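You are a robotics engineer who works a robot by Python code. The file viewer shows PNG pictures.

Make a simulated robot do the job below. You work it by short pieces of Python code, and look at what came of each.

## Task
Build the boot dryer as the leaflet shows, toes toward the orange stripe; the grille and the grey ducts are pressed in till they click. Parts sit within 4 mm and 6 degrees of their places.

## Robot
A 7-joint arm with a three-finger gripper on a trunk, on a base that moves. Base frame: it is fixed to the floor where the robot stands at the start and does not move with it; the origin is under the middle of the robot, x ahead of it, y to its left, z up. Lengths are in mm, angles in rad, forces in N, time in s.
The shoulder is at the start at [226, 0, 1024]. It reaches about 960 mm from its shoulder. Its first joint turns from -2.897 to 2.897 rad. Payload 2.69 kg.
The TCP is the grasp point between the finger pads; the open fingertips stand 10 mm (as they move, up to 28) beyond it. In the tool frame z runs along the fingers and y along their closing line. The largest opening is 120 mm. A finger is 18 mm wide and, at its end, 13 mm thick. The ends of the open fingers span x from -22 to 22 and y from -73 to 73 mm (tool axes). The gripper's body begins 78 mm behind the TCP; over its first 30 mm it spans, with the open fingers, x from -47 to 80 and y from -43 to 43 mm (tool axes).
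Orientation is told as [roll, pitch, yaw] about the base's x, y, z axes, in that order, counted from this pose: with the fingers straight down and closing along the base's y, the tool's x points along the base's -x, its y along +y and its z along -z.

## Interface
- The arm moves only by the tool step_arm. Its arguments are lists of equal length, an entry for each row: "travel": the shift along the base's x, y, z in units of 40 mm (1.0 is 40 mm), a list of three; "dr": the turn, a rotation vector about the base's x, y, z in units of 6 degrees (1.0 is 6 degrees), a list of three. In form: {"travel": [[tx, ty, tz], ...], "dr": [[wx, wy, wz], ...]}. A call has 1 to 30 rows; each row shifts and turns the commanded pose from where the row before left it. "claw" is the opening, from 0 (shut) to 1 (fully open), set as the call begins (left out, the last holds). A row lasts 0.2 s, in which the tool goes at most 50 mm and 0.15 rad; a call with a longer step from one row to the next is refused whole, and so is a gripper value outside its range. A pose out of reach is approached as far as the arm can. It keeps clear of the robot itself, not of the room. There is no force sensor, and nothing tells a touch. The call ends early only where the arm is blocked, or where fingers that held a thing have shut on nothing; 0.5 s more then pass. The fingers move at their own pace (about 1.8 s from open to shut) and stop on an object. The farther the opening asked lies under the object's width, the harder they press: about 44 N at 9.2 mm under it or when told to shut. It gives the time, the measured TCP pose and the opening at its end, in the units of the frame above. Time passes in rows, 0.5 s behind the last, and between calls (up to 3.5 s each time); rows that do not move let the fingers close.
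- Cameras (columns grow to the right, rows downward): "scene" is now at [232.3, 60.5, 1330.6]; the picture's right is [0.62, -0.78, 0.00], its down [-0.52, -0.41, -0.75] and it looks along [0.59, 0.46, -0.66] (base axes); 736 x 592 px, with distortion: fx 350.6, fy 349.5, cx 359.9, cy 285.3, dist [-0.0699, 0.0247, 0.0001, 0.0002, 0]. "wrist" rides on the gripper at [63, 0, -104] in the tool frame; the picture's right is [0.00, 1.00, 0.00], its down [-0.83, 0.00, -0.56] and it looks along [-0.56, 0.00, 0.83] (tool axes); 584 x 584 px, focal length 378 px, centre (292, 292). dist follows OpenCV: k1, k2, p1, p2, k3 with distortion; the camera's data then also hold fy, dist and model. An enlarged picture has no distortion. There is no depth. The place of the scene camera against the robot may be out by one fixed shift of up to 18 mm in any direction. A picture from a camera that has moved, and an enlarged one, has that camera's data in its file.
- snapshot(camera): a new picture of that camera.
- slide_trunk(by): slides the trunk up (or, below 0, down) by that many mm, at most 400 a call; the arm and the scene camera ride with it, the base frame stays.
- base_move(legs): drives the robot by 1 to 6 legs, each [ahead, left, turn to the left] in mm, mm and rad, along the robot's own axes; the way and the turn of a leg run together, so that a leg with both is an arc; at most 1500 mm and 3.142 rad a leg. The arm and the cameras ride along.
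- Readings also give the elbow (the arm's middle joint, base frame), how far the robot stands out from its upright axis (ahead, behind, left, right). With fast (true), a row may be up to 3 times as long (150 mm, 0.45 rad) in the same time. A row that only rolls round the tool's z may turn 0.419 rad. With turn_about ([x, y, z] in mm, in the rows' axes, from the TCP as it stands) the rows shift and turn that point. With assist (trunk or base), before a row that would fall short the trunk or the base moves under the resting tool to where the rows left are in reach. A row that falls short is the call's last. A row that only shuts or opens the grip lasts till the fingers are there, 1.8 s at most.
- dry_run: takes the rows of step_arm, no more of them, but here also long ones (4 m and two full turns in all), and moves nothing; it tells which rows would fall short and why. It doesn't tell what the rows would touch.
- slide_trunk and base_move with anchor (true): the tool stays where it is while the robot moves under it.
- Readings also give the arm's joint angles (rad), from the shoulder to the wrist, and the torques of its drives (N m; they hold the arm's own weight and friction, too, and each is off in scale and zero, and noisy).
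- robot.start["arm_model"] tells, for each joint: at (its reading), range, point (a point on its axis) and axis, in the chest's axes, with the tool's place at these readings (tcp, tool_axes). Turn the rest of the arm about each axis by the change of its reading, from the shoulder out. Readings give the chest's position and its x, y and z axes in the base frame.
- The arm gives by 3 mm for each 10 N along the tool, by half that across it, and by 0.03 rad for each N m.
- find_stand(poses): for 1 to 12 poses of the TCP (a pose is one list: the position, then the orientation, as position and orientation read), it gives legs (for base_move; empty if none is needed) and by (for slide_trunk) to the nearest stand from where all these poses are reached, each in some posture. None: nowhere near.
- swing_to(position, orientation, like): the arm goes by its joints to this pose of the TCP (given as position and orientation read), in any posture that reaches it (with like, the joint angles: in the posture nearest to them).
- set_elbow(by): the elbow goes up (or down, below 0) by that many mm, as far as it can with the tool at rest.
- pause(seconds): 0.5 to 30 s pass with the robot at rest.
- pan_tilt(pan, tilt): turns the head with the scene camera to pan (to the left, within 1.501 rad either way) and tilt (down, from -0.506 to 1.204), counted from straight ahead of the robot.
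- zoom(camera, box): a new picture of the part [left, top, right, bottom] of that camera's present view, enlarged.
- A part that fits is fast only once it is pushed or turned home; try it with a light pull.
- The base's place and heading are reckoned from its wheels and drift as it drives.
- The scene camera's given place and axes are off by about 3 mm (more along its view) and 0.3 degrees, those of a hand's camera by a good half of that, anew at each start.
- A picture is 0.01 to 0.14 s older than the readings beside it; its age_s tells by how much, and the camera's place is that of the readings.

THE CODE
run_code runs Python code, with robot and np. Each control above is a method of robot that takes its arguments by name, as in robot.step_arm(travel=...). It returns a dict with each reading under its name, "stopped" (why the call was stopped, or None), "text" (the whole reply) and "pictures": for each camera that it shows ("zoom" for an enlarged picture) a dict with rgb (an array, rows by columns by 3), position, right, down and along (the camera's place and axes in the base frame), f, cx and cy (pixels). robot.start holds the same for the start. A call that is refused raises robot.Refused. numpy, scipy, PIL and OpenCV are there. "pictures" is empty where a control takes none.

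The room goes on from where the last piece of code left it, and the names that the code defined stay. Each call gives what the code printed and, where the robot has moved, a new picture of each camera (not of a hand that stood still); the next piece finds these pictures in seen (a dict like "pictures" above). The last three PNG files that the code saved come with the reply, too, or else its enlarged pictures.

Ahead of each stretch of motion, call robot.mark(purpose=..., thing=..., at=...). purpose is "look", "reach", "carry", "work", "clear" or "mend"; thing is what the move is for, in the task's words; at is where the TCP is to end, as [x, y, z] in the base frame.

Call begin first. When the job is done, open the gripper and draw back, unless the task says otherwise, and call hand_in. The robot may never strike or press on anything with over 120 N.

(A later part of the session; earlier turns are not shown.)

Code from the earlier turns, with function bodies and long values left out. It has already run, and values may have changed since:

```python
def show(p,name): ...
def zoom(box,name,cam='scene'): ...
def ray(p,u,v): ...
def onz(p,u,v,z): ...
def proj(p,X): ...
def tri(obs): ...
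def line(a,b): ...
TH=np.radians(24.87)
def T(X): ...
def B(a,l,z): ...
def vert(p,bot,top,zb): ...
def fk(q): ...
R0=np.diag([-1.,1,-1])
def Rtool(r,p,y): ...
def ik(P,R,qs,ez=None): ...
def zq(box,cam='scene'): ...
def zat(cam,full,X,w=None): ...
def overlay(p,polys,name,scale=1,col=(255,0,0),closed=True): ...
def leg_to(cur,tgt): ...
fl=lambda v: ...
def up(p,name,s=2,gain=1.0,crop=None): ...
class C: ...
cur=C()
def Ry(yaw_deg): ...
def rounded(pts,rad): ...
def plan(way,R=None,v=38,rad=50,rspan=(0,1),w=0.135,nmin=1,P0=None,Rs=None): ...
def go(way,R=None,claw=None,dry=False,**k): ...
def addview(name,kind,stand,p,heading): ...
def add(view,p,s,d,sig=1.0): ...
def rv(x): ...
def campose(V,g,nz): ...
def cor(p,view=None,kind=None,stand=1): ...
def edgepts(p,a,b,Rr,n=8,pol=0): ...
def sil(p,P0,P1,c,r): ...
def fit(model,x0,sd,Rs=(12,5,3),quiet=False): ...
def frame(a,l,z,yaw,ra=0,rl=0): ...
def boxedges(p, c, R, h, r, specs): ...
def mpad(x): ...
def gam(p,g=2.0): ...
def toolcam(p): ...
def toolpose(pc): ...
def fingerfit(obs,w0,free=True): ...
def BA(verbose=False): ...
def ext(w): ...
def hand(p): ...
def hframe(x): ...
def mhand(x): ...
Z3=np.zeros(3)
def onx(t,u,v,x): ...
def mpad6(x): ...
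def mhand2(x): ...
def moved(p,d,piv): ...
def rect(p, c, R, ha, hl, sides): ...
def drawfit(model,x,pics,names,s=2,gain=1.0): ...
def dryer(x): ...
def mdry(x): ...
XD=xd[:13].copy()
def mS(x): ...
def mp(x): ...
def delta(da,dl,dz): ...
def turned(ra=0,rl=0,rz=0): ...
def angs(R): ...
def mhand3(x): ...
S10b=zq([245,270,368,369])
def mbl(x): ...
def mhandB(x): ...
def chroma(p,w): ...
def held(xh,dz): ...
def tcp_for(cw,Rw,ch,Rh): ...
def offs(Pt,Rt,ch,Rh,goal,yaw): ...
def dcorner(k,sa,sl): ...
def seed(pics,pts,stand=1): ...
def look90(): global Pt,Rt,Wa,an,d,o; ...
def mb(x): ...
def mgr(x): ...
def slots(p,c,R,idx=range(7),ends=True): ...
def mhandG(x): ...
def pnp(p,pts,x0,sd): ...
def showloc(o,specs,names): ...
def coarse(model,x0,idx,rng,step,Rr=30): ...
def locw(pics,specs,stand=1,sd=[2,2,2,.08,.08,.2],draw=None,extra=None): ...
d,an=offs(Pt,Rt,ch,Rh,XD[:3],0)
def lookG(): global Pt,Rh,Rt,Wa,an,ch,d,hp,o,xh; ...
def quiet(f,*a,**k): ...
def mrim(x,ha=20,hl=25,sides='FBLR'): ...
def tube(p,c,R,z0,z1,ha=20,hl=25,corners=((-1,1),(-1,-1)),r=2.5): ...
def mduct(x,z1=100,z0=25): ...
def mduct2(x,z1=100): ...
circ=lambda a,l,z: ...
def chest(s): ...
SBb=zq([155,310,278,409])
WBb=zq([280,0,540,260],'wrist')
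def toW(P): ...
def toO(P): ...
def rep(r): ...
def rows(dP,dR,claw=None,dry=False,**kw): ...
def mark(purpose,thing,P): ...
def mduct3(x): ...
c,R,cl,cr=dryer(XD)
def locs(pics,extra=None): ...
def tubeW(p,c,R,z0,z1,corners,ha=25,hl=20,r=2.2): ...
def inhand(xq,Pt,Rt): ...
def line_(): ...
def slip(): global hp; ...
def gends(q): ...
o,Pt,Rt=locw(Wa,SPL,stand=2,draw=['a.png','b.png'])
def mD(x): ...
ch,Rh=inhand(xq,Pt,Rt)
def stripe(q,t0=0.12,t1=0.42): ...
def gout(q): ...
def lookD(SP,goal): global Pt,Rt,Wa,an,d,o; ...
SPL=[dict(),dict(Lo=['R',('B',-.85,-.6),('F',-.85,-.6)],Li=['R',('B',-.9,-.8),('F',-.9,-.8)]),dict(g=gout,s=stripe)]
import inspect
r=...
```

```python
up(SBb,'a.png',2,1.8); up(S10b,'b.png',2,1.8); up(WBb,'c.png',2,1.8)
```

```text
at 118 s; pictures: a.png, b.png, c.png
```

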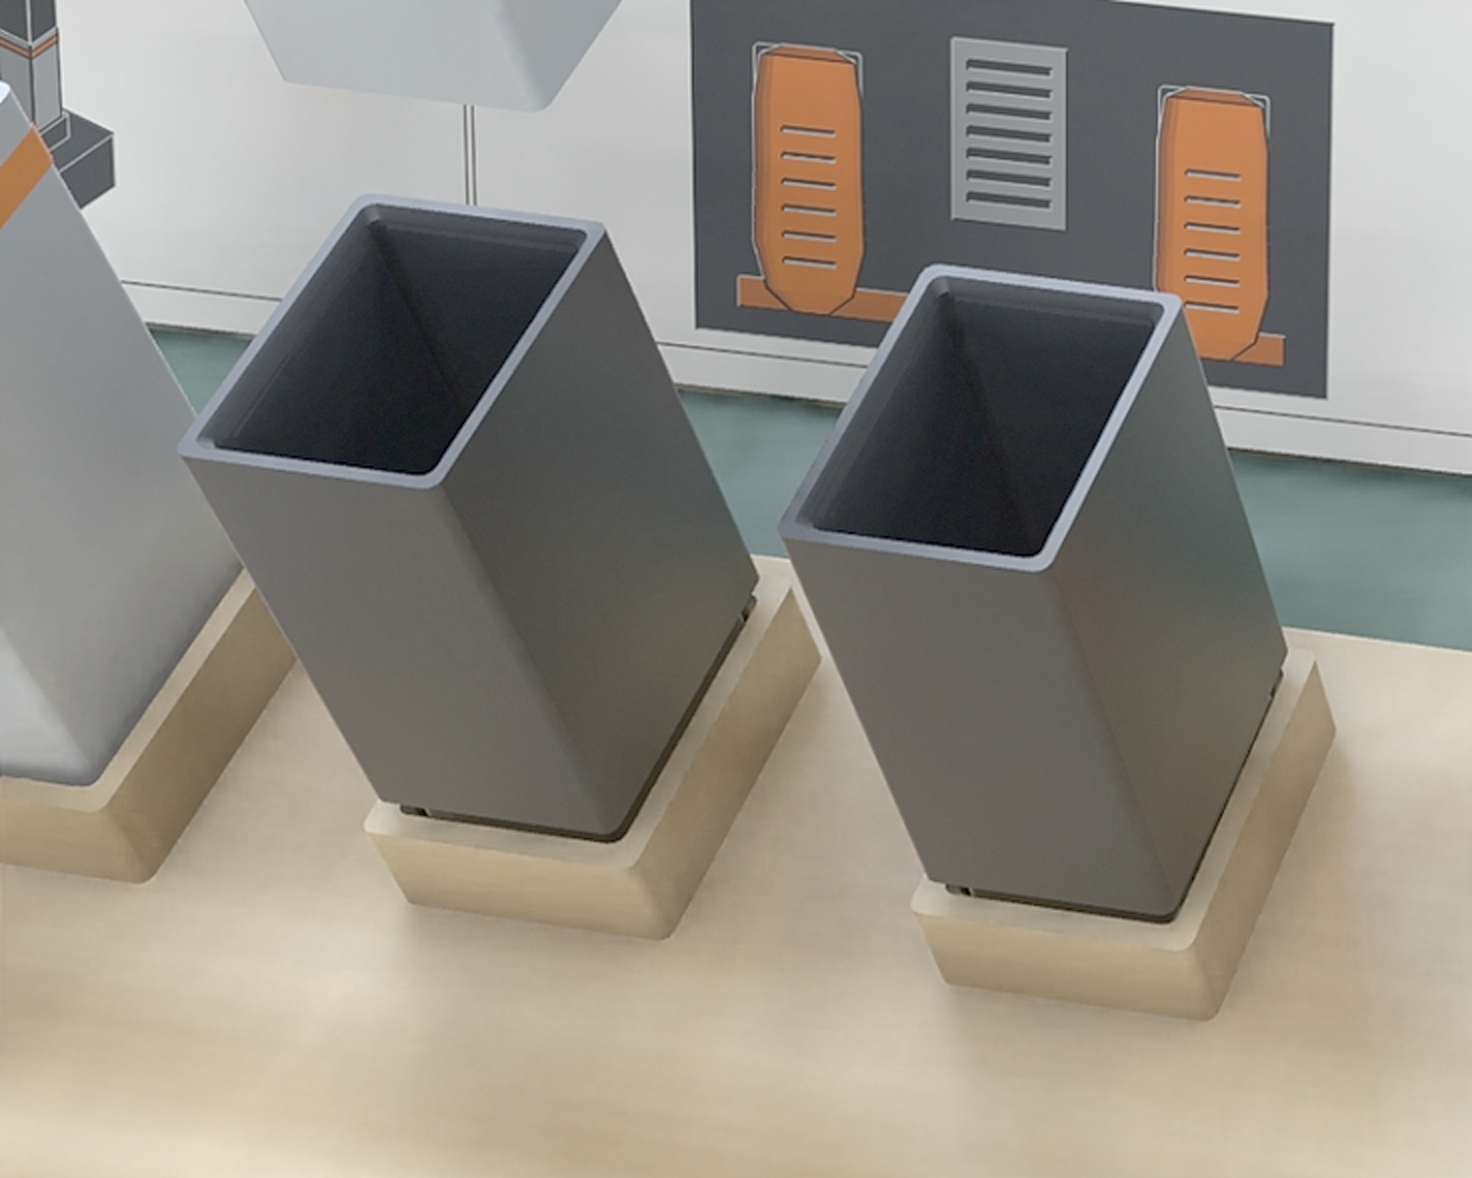

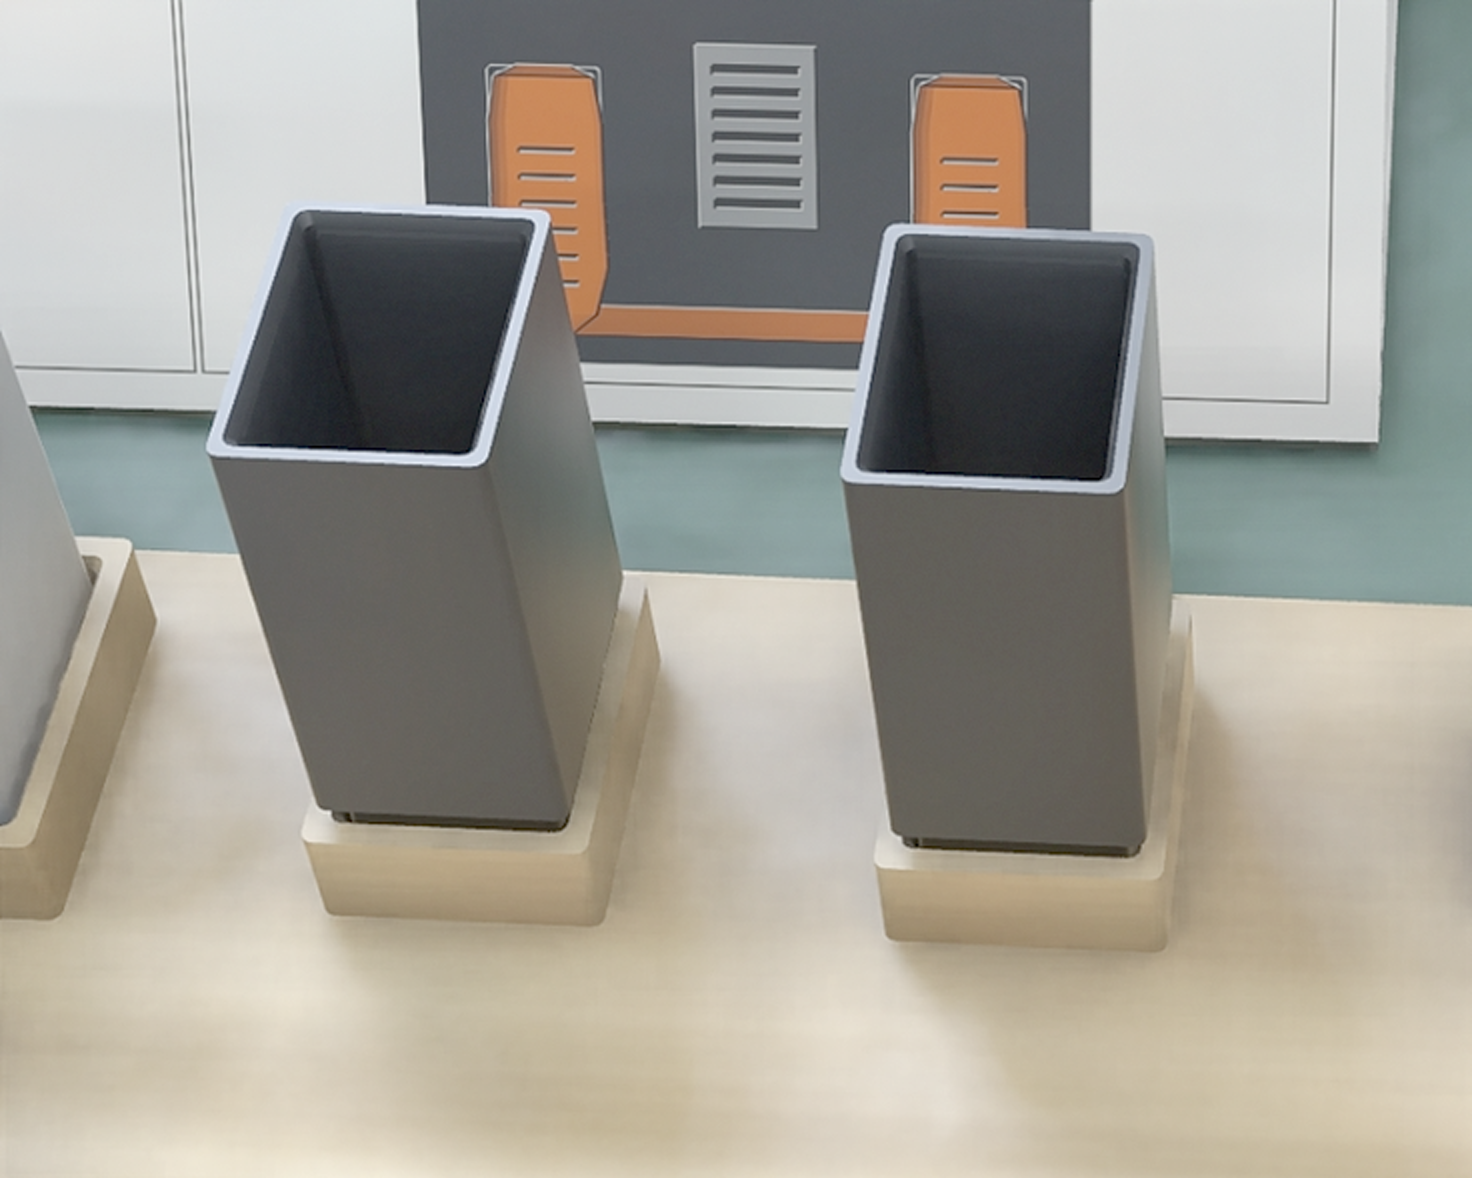

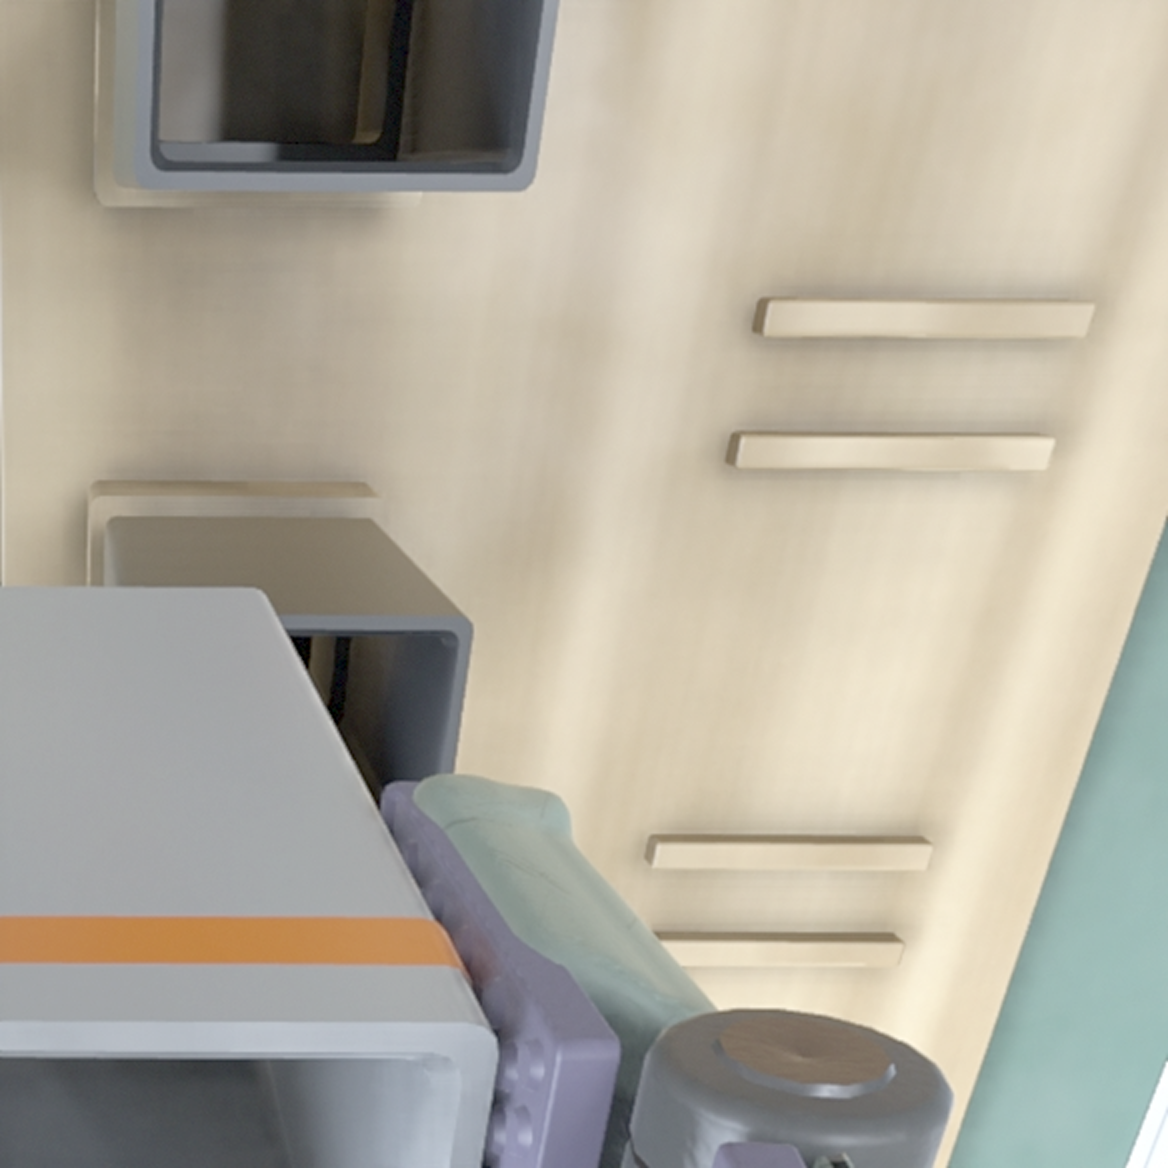

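```python
pB=gam(cor(SBb,'SB'),1.8); pS=gam(cor(S10b,'S'),1.8); pW=gam(cor(WBb,'WB'),1.8)
cs={1:([(357,192),(607,222),(436,490),(176,452)],[(287,203),(551,209),(487,466),(204,455)]),2:([(926,262),(1186,293),(1049,574),(777,536)],[(885,223),(1154,232),(1123,493),(839,481)])}
XB={}
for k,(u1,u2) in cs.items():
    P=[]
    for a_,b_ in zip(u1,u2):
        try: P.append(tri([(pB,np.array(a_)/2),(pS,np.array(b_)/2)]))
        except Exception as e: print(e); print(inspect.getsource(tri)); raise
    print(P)
```

```text
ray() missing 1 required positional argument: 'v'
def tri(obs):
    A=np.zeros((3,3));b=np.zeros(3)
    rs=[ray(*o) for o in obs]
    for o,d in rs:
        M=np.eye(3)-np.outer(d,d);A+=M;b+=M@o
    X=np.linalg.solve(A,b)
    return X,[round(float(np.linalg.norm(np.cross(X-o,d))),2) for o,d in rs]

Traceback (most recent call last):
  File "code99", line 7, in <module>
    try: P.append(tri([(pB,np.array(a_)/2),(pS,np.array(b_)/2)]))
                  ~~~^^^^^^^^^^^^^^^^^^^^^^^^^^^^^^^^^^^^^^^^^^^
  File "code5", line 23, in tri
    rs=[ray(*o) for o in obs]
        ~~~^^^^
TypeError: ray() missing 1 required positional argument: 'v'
at 118 s; pictures: none, as the robot has not moved
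```

```python
X0={}
for k,(u1,u2) in cs.items():
    P=[tri([(pB,a_[0]/2,a_[1]/2),(pS,b_[0]/2,b_[1]/2)]) for a_,b_ in zip(u1,u2)]
    print([(T(p[0]),p[1]) for p in P]); X0[k]=T(np.mean([p[0] for p in P],0))
print(X0)
def mB(x):
    E=[]
    for i in (0,1):
        c,R=frame(x[3*i],x[3*i+1],x[6],x[3*i+2]);Lb=x[7]
        for p in (pB,pS):
            E+=rect(p,c,R,x[8],x[9],'FBLR')+rect(p,c,R,x[8]-x[10],x[9]-x[10],'FBLR')+rect(p,c-R[:,2]*Lb,R,x[8],x[9],'F')+tubeW(p,c,R,-5,-80,[(-1,1),(1,-1)])
        E+=rect(pB,c-R[:,2]*Lb,R,x[8],x[9],'R')
    return E
x0=np.r_[X0[1][:2],-0.9,X0[2][:2],-0.9,(X0[1][2]+X0[2][2])/2,90,25,20,2]
x0=coarse(mB,x0,[7],[8],[.25])
xB=fit(mB,x0,[3,3,2,3,3,2,3,4,.5,.5,.5],Rs=(4,3,2))
drawfit(mB,xB,[pB,pS],['a.png','b.png'],2)
```

```text
[(array([888.33, 198.02, 877.78]), [0.02, 0.02]), (array([888.43, 158.42, 877.68]), [0.26, 0.26]), (array([838.62, 158.71, 877.4 ]), [0.29, 0.29]), (array([840.8 , 199.7 , 875.51]), [0.17, 0.17])]
[(array([888.17, 108.54, 877.08]), [0.2, 0.2]), (array([888.02,  68.47, 876.95]), [0.2, 0.2]), (array([838.12,  69.13, 876.16]), [0.39, 0.39]), (array([839.27, 109.28, 875.55]), [0.37, 0.37])]
{1: array([864.04, 178.71, 877.09]), 2: array([863.39,  88.86, 876.43])}
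x [864.13 178.77  -0.84 862.82  88.73  -0.85 876.88  88.05  25.06  20.07
   1.95] 
 edges [(8, -0.7), (8, -0.8), (8, 0.6), (8, 0.5), (8, -0.5), (8, -0.6), (8, 0.5), (8, 0.5), (8, -0.5), (8, -0.3), (8, 0.4), (8, 1.0), (4, 1.1), (8, -0.5), (8, -0.5), (8, 1.2), (8, 0.9), (8, -0.5), (8, -0.5), (8, 0.3), (8, 0.0), (8, -0.2), (8, 0.3), (8, -0.7), (8, -0.6), (8, 0.4), (8, 0.5), (8, -0.6), (8, -0.5), (8, 0.3), (8, 0.1), (8, -0.5), (8, 0.3), (8, 0.4), (8, 0.8), (8, 1.2), (8, -0.3), (7, -0.2), (8, 1.2), (8, 1.0), (8, -0.3), (8, 0.0), (8, 0.3), (8, -0.4), (8, -0.3), (8, -0.6)]
at 118 s; pictures: a.png, b.png
```

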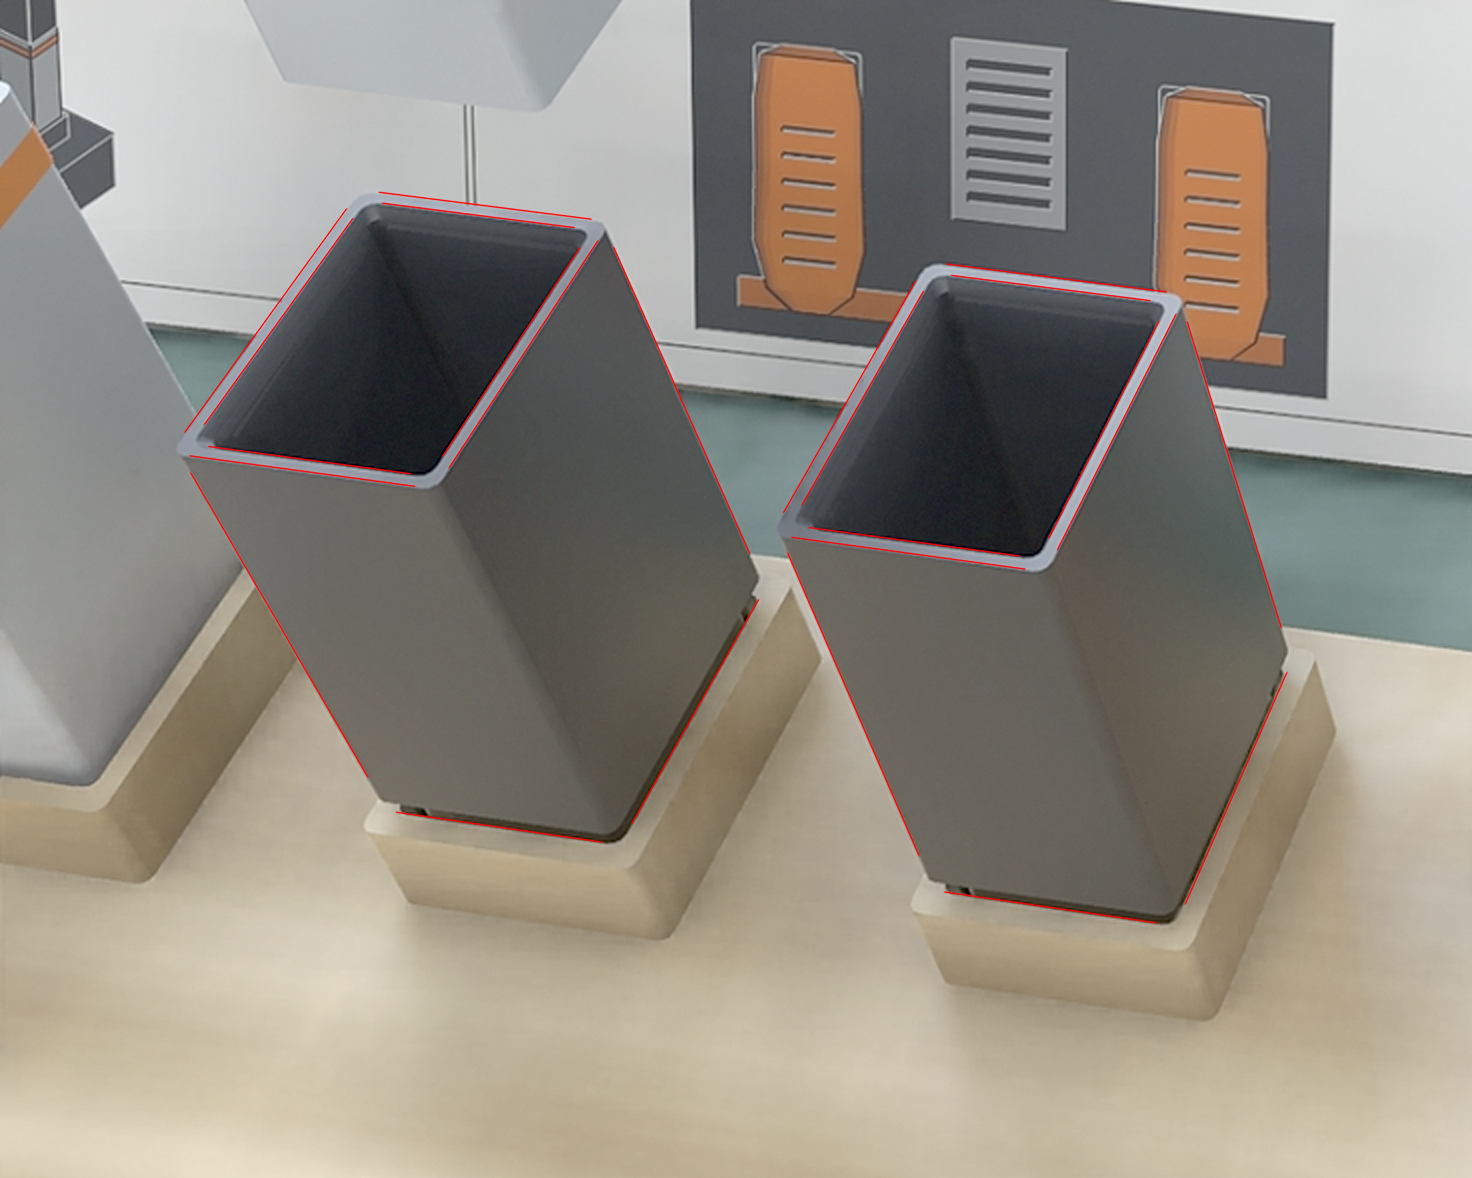

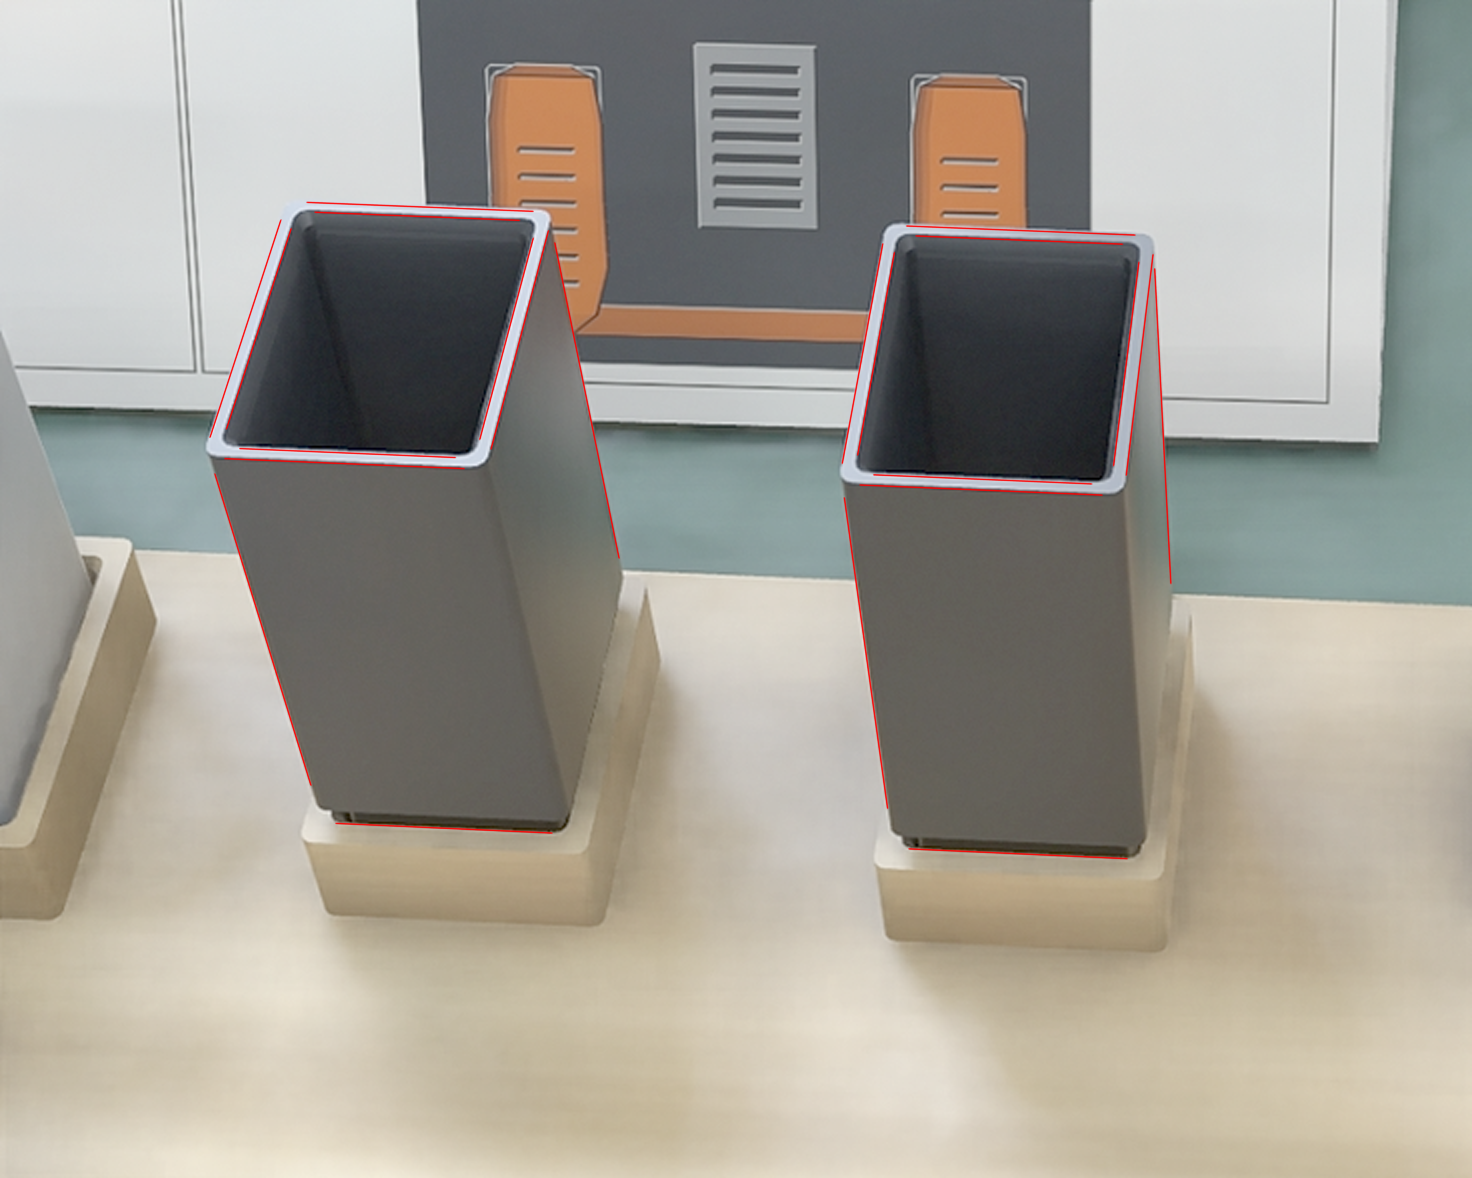

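```python
GL_top=Pt+Rt@R0@(ch+Rh[:,2]*123.7); print('left top',T(GL_top))
mark('clear','grey duct',cur.P+delta(0,0,65))
r=quiet(rows,[delta(0,0,-1.5)],[Z3],claw=68)
print(cur.st['opening'])
if cur.st['opening']<64: r=quiet(rows,[Z3],[Z3],claw=68); print(cur.st['opening'])
assert cur.st['opening']>63
tgt=B(xB[3]+1.0,xB[4]+1.0,xB[6]+42)
mark('reach','black duct',B(xB[3],xB[4],xB[6]-14))
p0=T(cur.P)
way=[B(p0[0],p0[1],1020),B(930,-60,1000),B(xB[3]+1,xB[4]+1,965),tgt]
dP,dR,Ps=plan(way,Ry(90-0.85-0.35),rad=35); print(np.array([T(p) for p in Ps]))
r=go(way,Ry(90-0.85-0.35),rad=35)
```

```text
left top [1102.36  -78.38  945.43]
68.0
[[1104.02  -77.11  930.53]
 [1104.02  -77.11  939.86]
 [1104.02  -77.11  958.51]
 [1103.96  -77.1   986.49]
 [1085.45  -75.28 1015.36]
 [1048.55  -71.65 1013.63]
 [1011.66  -68.03 1009.39]
 [ 974.77  -64.4  1005.15]
 [ 939.25  -55.61 1000.05]
 [ 915.97  -28.25  992.58]
 [ 901.22    5.12  984.78]
 [ 886.47   38.49  976.98]
 [ 871.95   71.34  967.34]
 [ 864.79   87.53  946.62]
 [ 863.82   89.73  928.21]
 [ 863.82   89.73  918.88]]
t 122.2 stopped None | T [863.89  89.08 920.4 ] cmd [863.82  89.73 918.88] rot err(deg) [0.12 0.11 0.16] open 68.0 
 q [-1.613, 1.784, 1.381, 1.883, 1.307, 1.682, 1.278] tau [0.21, 14.86, -8.87, -2.88, 0.05, -0.02, 0.0] elbow [ 509.92  161.53 1106.2 ] chest z 1024.2
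at 122 s; pictures: scene, wrist
```

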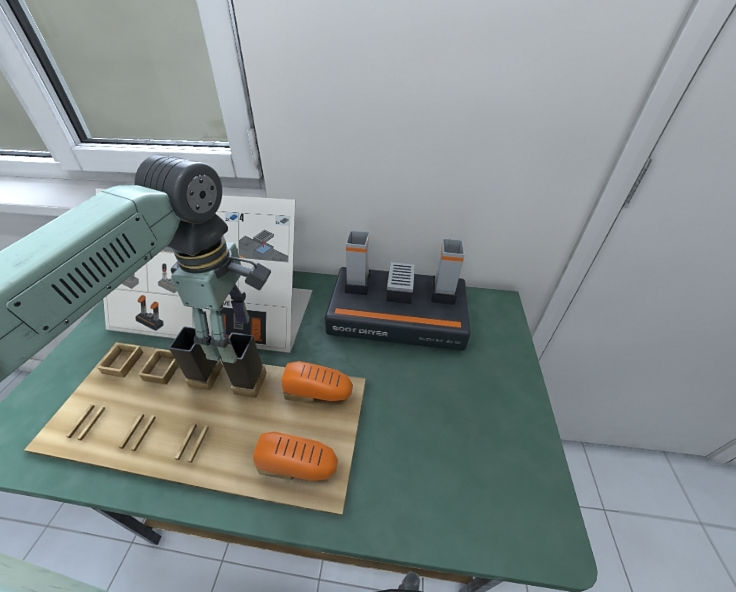

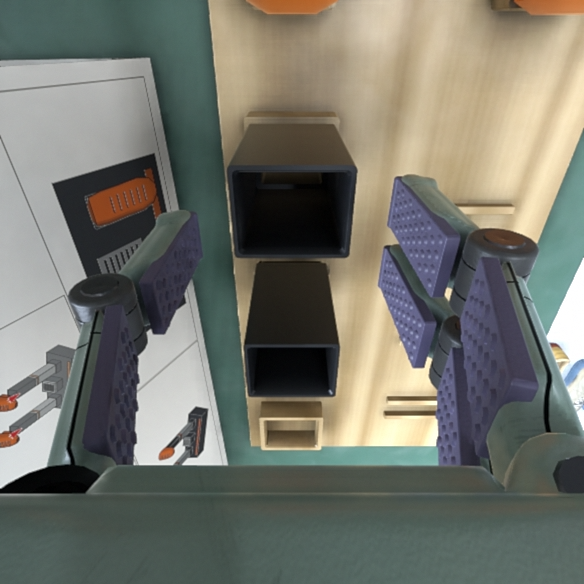

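```python
SD_dry=zq([335,215,475,327]); SD_L=zq([320,215,443,314]); SD_R=zq([375,220,498,319])
SD_toeF=zq([262,335,385,434]); SD_toeN=zq([235,410,358,509])
up(SD_dry,'b.png',2,1.4)
w=zq([150,90,440,380],'wrist'); hp=gam(hand(w),2.2)
def mblk(x,z1=80):
    c,R=hframe(x);return rect(hp,c,R,20,25,'FBLR')+rect(hp,c,R,18.1,23.1,'FBLR')+tube(hp,c,R,8,z1)+rect(hp,c-R[:,2]*x[6],R,20,25,'F')
x0=coarse(mblk,[0,0,-43.5,0,0,0,85],[0,1,2,6],[3,3,3,3],[.3,.3,.5,.5])
xh=fit(mblk,x0,[3,3,3,2,.3,.3,3],Rs=(3,2)); drawfit(mblk,xh,[hp],['a.png'],2)
```

```text
x [ -0.87  -0.13 -44.05  -0.     0.07   0.01  85.64] 
 edges [(8, 0.3), (8, 0.1), (8, -0.0), (8, -0.4), (8, -0.4), (8, 0.4), (7, 1.3), (8, -0.0), (8, 0.3), (8, -0.5), (8, -0.0)]
at 122 s; pictures: b.png, a.png
```

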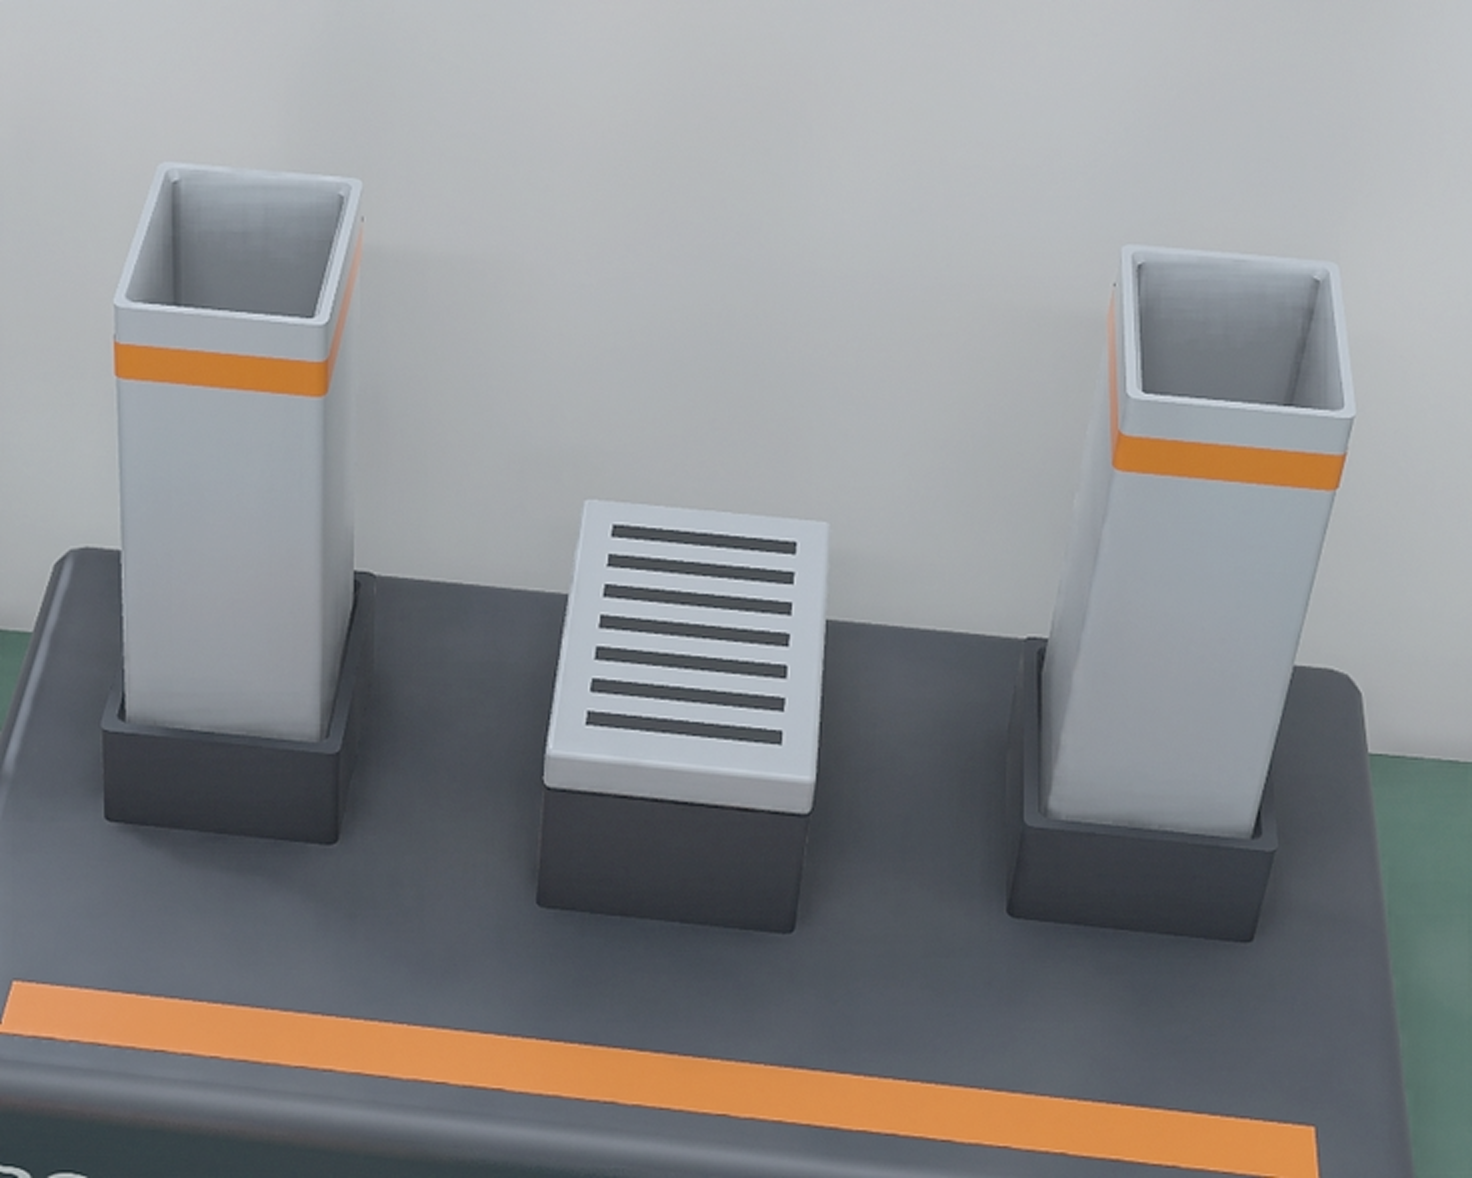

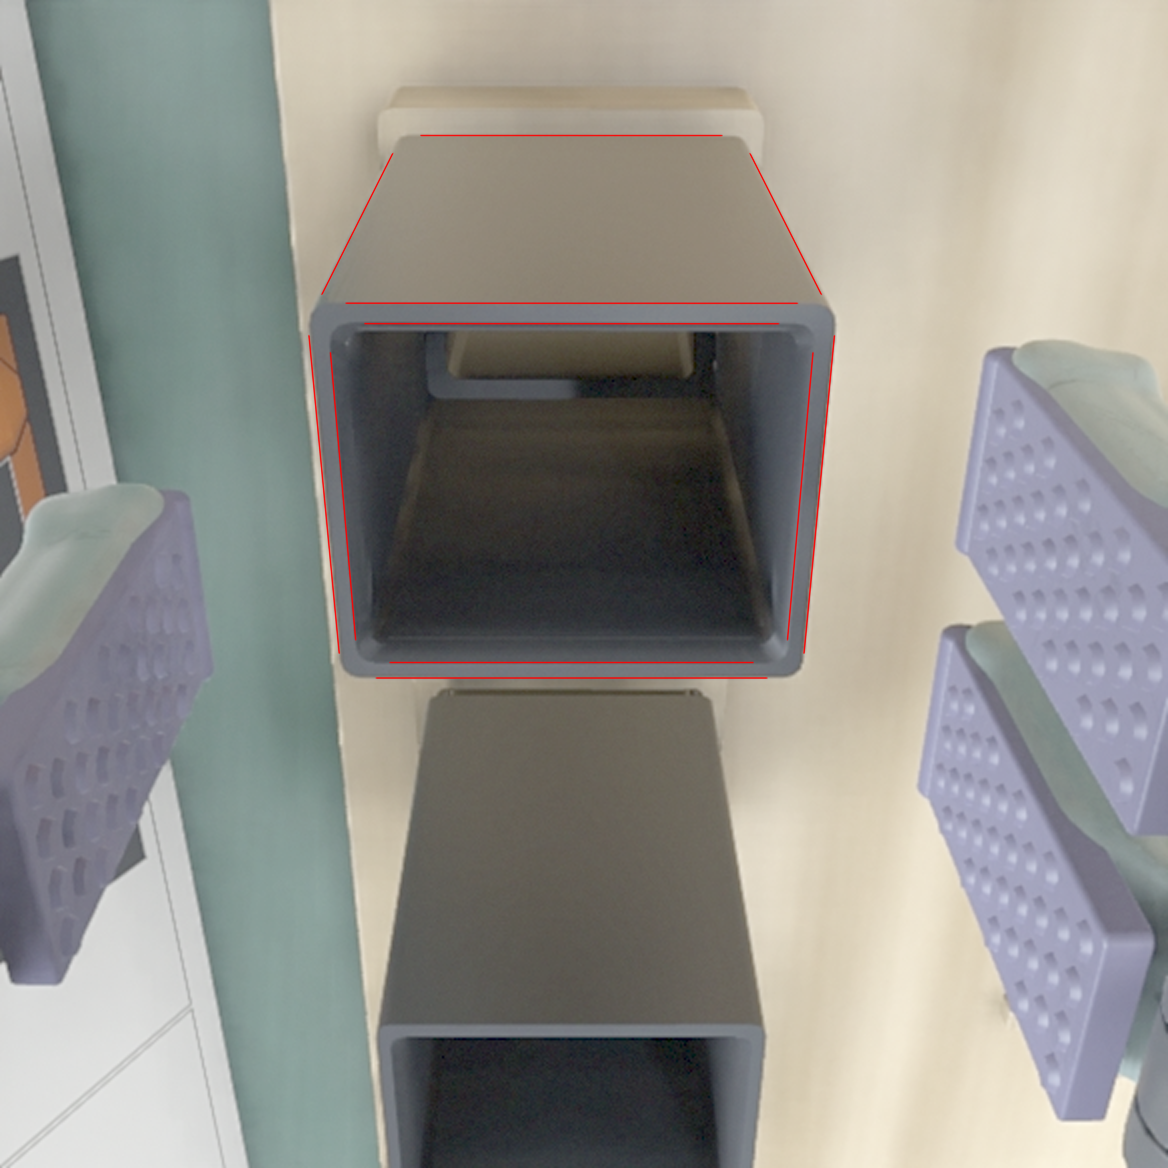

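```python
RH=cur.R@R0
tgt=cur.P+RH@np.array([xh[0],xh[1],0])*0.8+[0,0,xh[2]-14]
mark('reach','black duct',tgt)
r=go([tgt],v=20)
r=rows([Z3],[Z3],claw=42)
w=zq([110,100,474,464],'wrist'); hp=gam(hand(w),2.2)
def mblk2(x,z1=80):
    c,R=hframe(x);return rect(hp,c,R,20,25,'FBLR')+rect(hp,c,R,18.1,23.1,'FBLR')+tube(hp,c,R,45,z1)+rect(hp,c-R[:,2]*x[6],R,20,25,'F')
x0=coarse(mblk2,[0,0,14,0,0,0,85.6],[0,1,2],[3,3,3],[.2,.2,.3])
xh=fit(mblk2,x0,[3,3,3,2,1,1,.3],Rs=(4,3,2)); drawfit(mblk2,xh,[hp],['a.png'],2)
```

```text
t 123.6 stopped None | T [864.03  86.04 861.8 ] cmd [863.91  89.03 860.83] rot err(deg) [0.   0.06 0.05] open 68.0 
 q [-1.614, 1.714, 1.48, 1.932, 1.405, 1.606, 1.257] tau [-0.43, 15.09, -9.09, -2.06, 0.02, 0.04, 0.05] elbow [ 513.76  170.99 1076.  ] chest z 1024.2
t 124.7 stopped None | T [863.9   85.99 861.9 ] cmd [863.91  89.03 860.83] rot err(deg) [-0.   -0.    0.28] open 50.2 
 q [-1.614, 1.714, 1.48, 1.932, 1.405, 1.606, 1.257] tau [-0.2, 14.73, -8.93, -2.16, 0.07, -0.02, 0.06] elbow [ 513.76  170.99 1076.  ] chest z 1024.2
x [ 1.74 -0.01 15.32 -0.15  0.12  0.03 85.57] 
 edges [(8, -0.0), (8, -0.3), (5, 0.3), (7, 0.0), (8, 0.7), (8, -0.2), (8, -0.5), (8, 0.1), (8, 0.1), (8, -0.0), (8, 0.2)]
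at 125 s; pictures: scene, wrist, a.png
```

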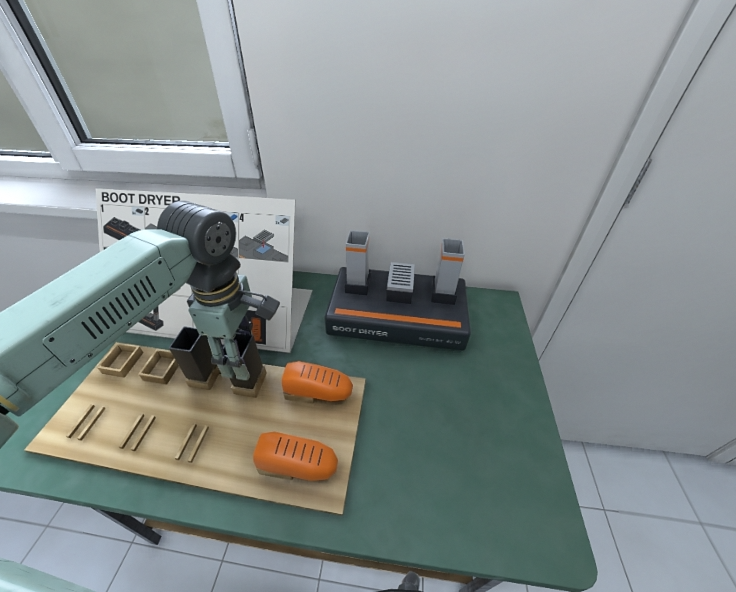

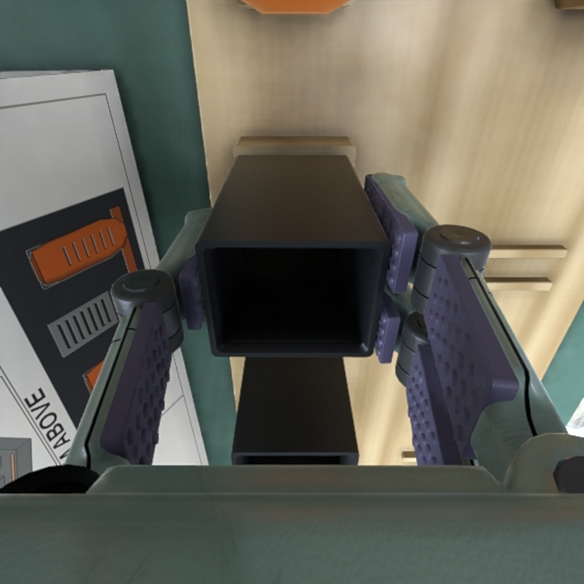

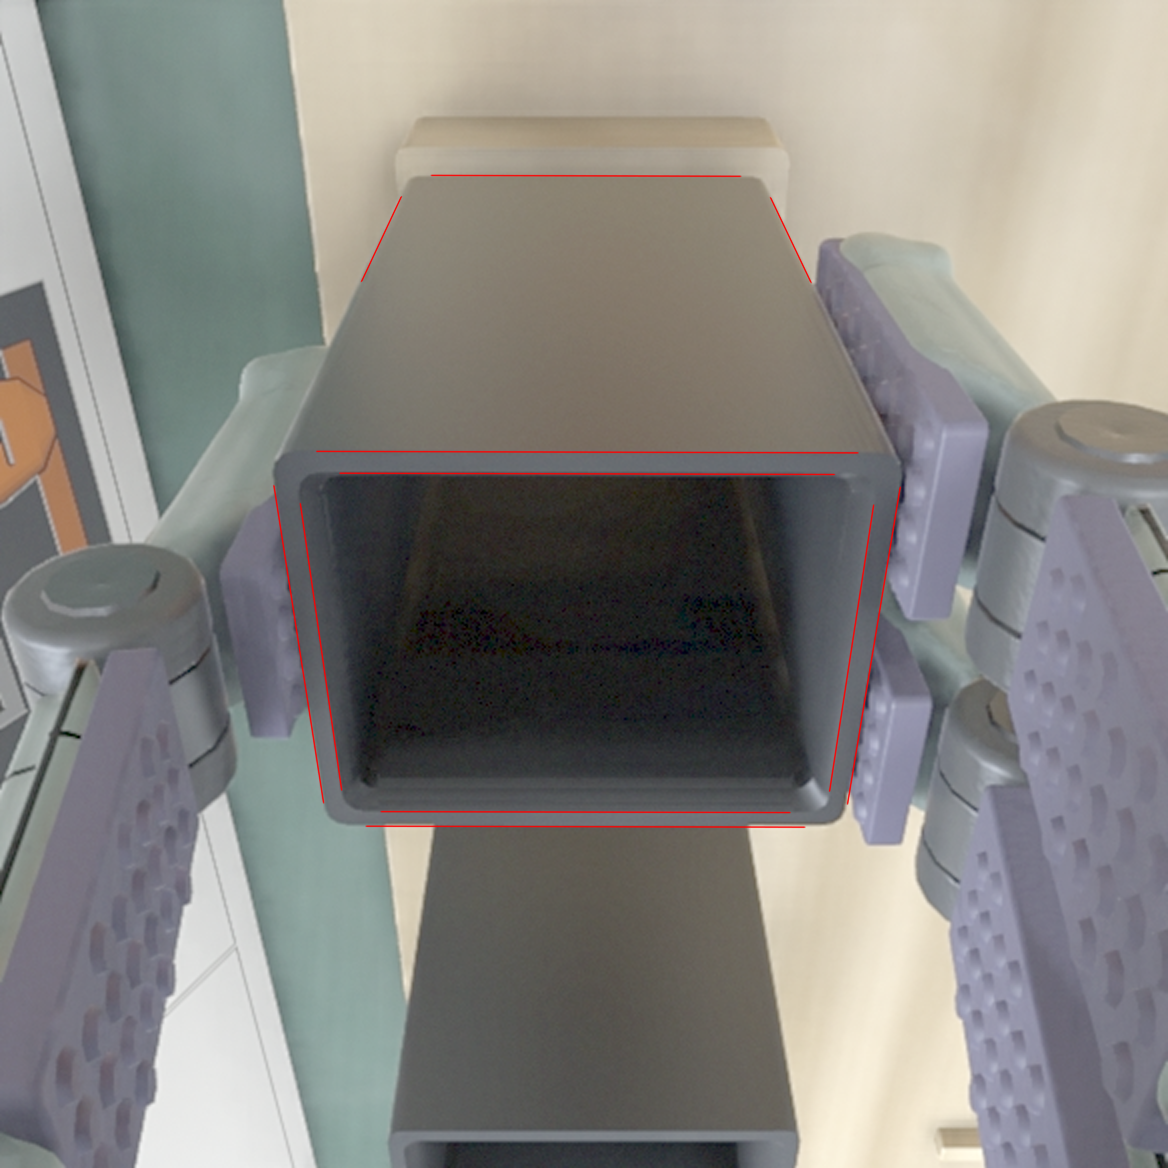

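```python
sD,sL,sR=locs([SD_dry,SD_L,SD_R])
def mG(x):
    E=[]
    for i,p in ((0,sL),(1,sR)):
        c,R=frame(x[4*i],x[4*i+1],x[4*i+2],x[4*i+3])
        E+=rect(p,c,R,25,20,'FBLR')+rect(p,c,R,23.1,18.1,'FLR')
    return E
x0=np.r_[1102.4,-78.5,946.0,-.63,1100.4,-262,946.0,-.63]
xG=fit(mG,x0,[.15,2,2,.3]*2,Rs=(3,2)); drawfit(mG,xG,[sL,sR],['a.png','b.png'],2,0.7)
gl=B(*xG[:3]); gr=B(*xG[4:7])
LB=110.0
ch,Rh=held(xh,-LB)
Rw=rv([0,0,TH+np.radians(XD[3]+90)])
Pg,Rg=tcp_for(gr+[0,0,14],Rw,ch,Rh); print(T(Pg),angs(Rg@R0))
p0=T(cur.P)
way=[B(p0[0],p0[1]-1.5,p0[2]+100),B(900,-70,1040),Pg+delta(0,0,25),Pg]
go(way,Rg,dry=True,rad=45)
print(np.array([T(p) for p in plan(way,Rg,rad=45)[2]]))
```

```text
scene shift [-0.    0.05]
x [1102.4   -78.25  946.     -0.68 1100.4  -262.16  945.93   -0.65] 
 edges [(8, -0.0), (8, -0.0), (8, -0.0), (8, -0.0), (8, -0.0), (8, -0.0), (2, 0.2), (8, 0.1), (8, -0.1), (8, -0.1), (8, -0.1), (8, -0.1), (1, -0.1), (8, 0.1)]
[1100.41 -263.9  1054.61] [89.52 -0.12 -0.03]
18 every row is in reach
[[ 863.91   89.03  860.83]
 [ 863.91   88.89  870.18]
 [ 863.91   88.61  888.86]
 [ 863.91   88.16  916.89]
 [ 865.91   78.96  952.64]
 [ 871.85   52.86  978.08]
 [ 879.33   20.21  994.66]
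 [ 886.83  -12.5  1011.1 ]
 [ 895.21  -45.16 1027.18]
 [ 911.17  -76.42 1039.63]
 [ 935.15 -104.   1046.95]
 [ 961.74 -129.73 1052.2 ]
 [ 988.33 -155.46 1057.46]
 [1014.93 -181.19 1062.72]
 [1041.52 -206.92 1067.97]
 [1068.11 -232.65 1073.23]
 [1088.16 -252.04 1073.52]
 [1099.   -262.53 1063.66]
 [1100.41 -263.9  1054.61]]
at 125 s; pictures: scene, wrist, a.png, b.png
```

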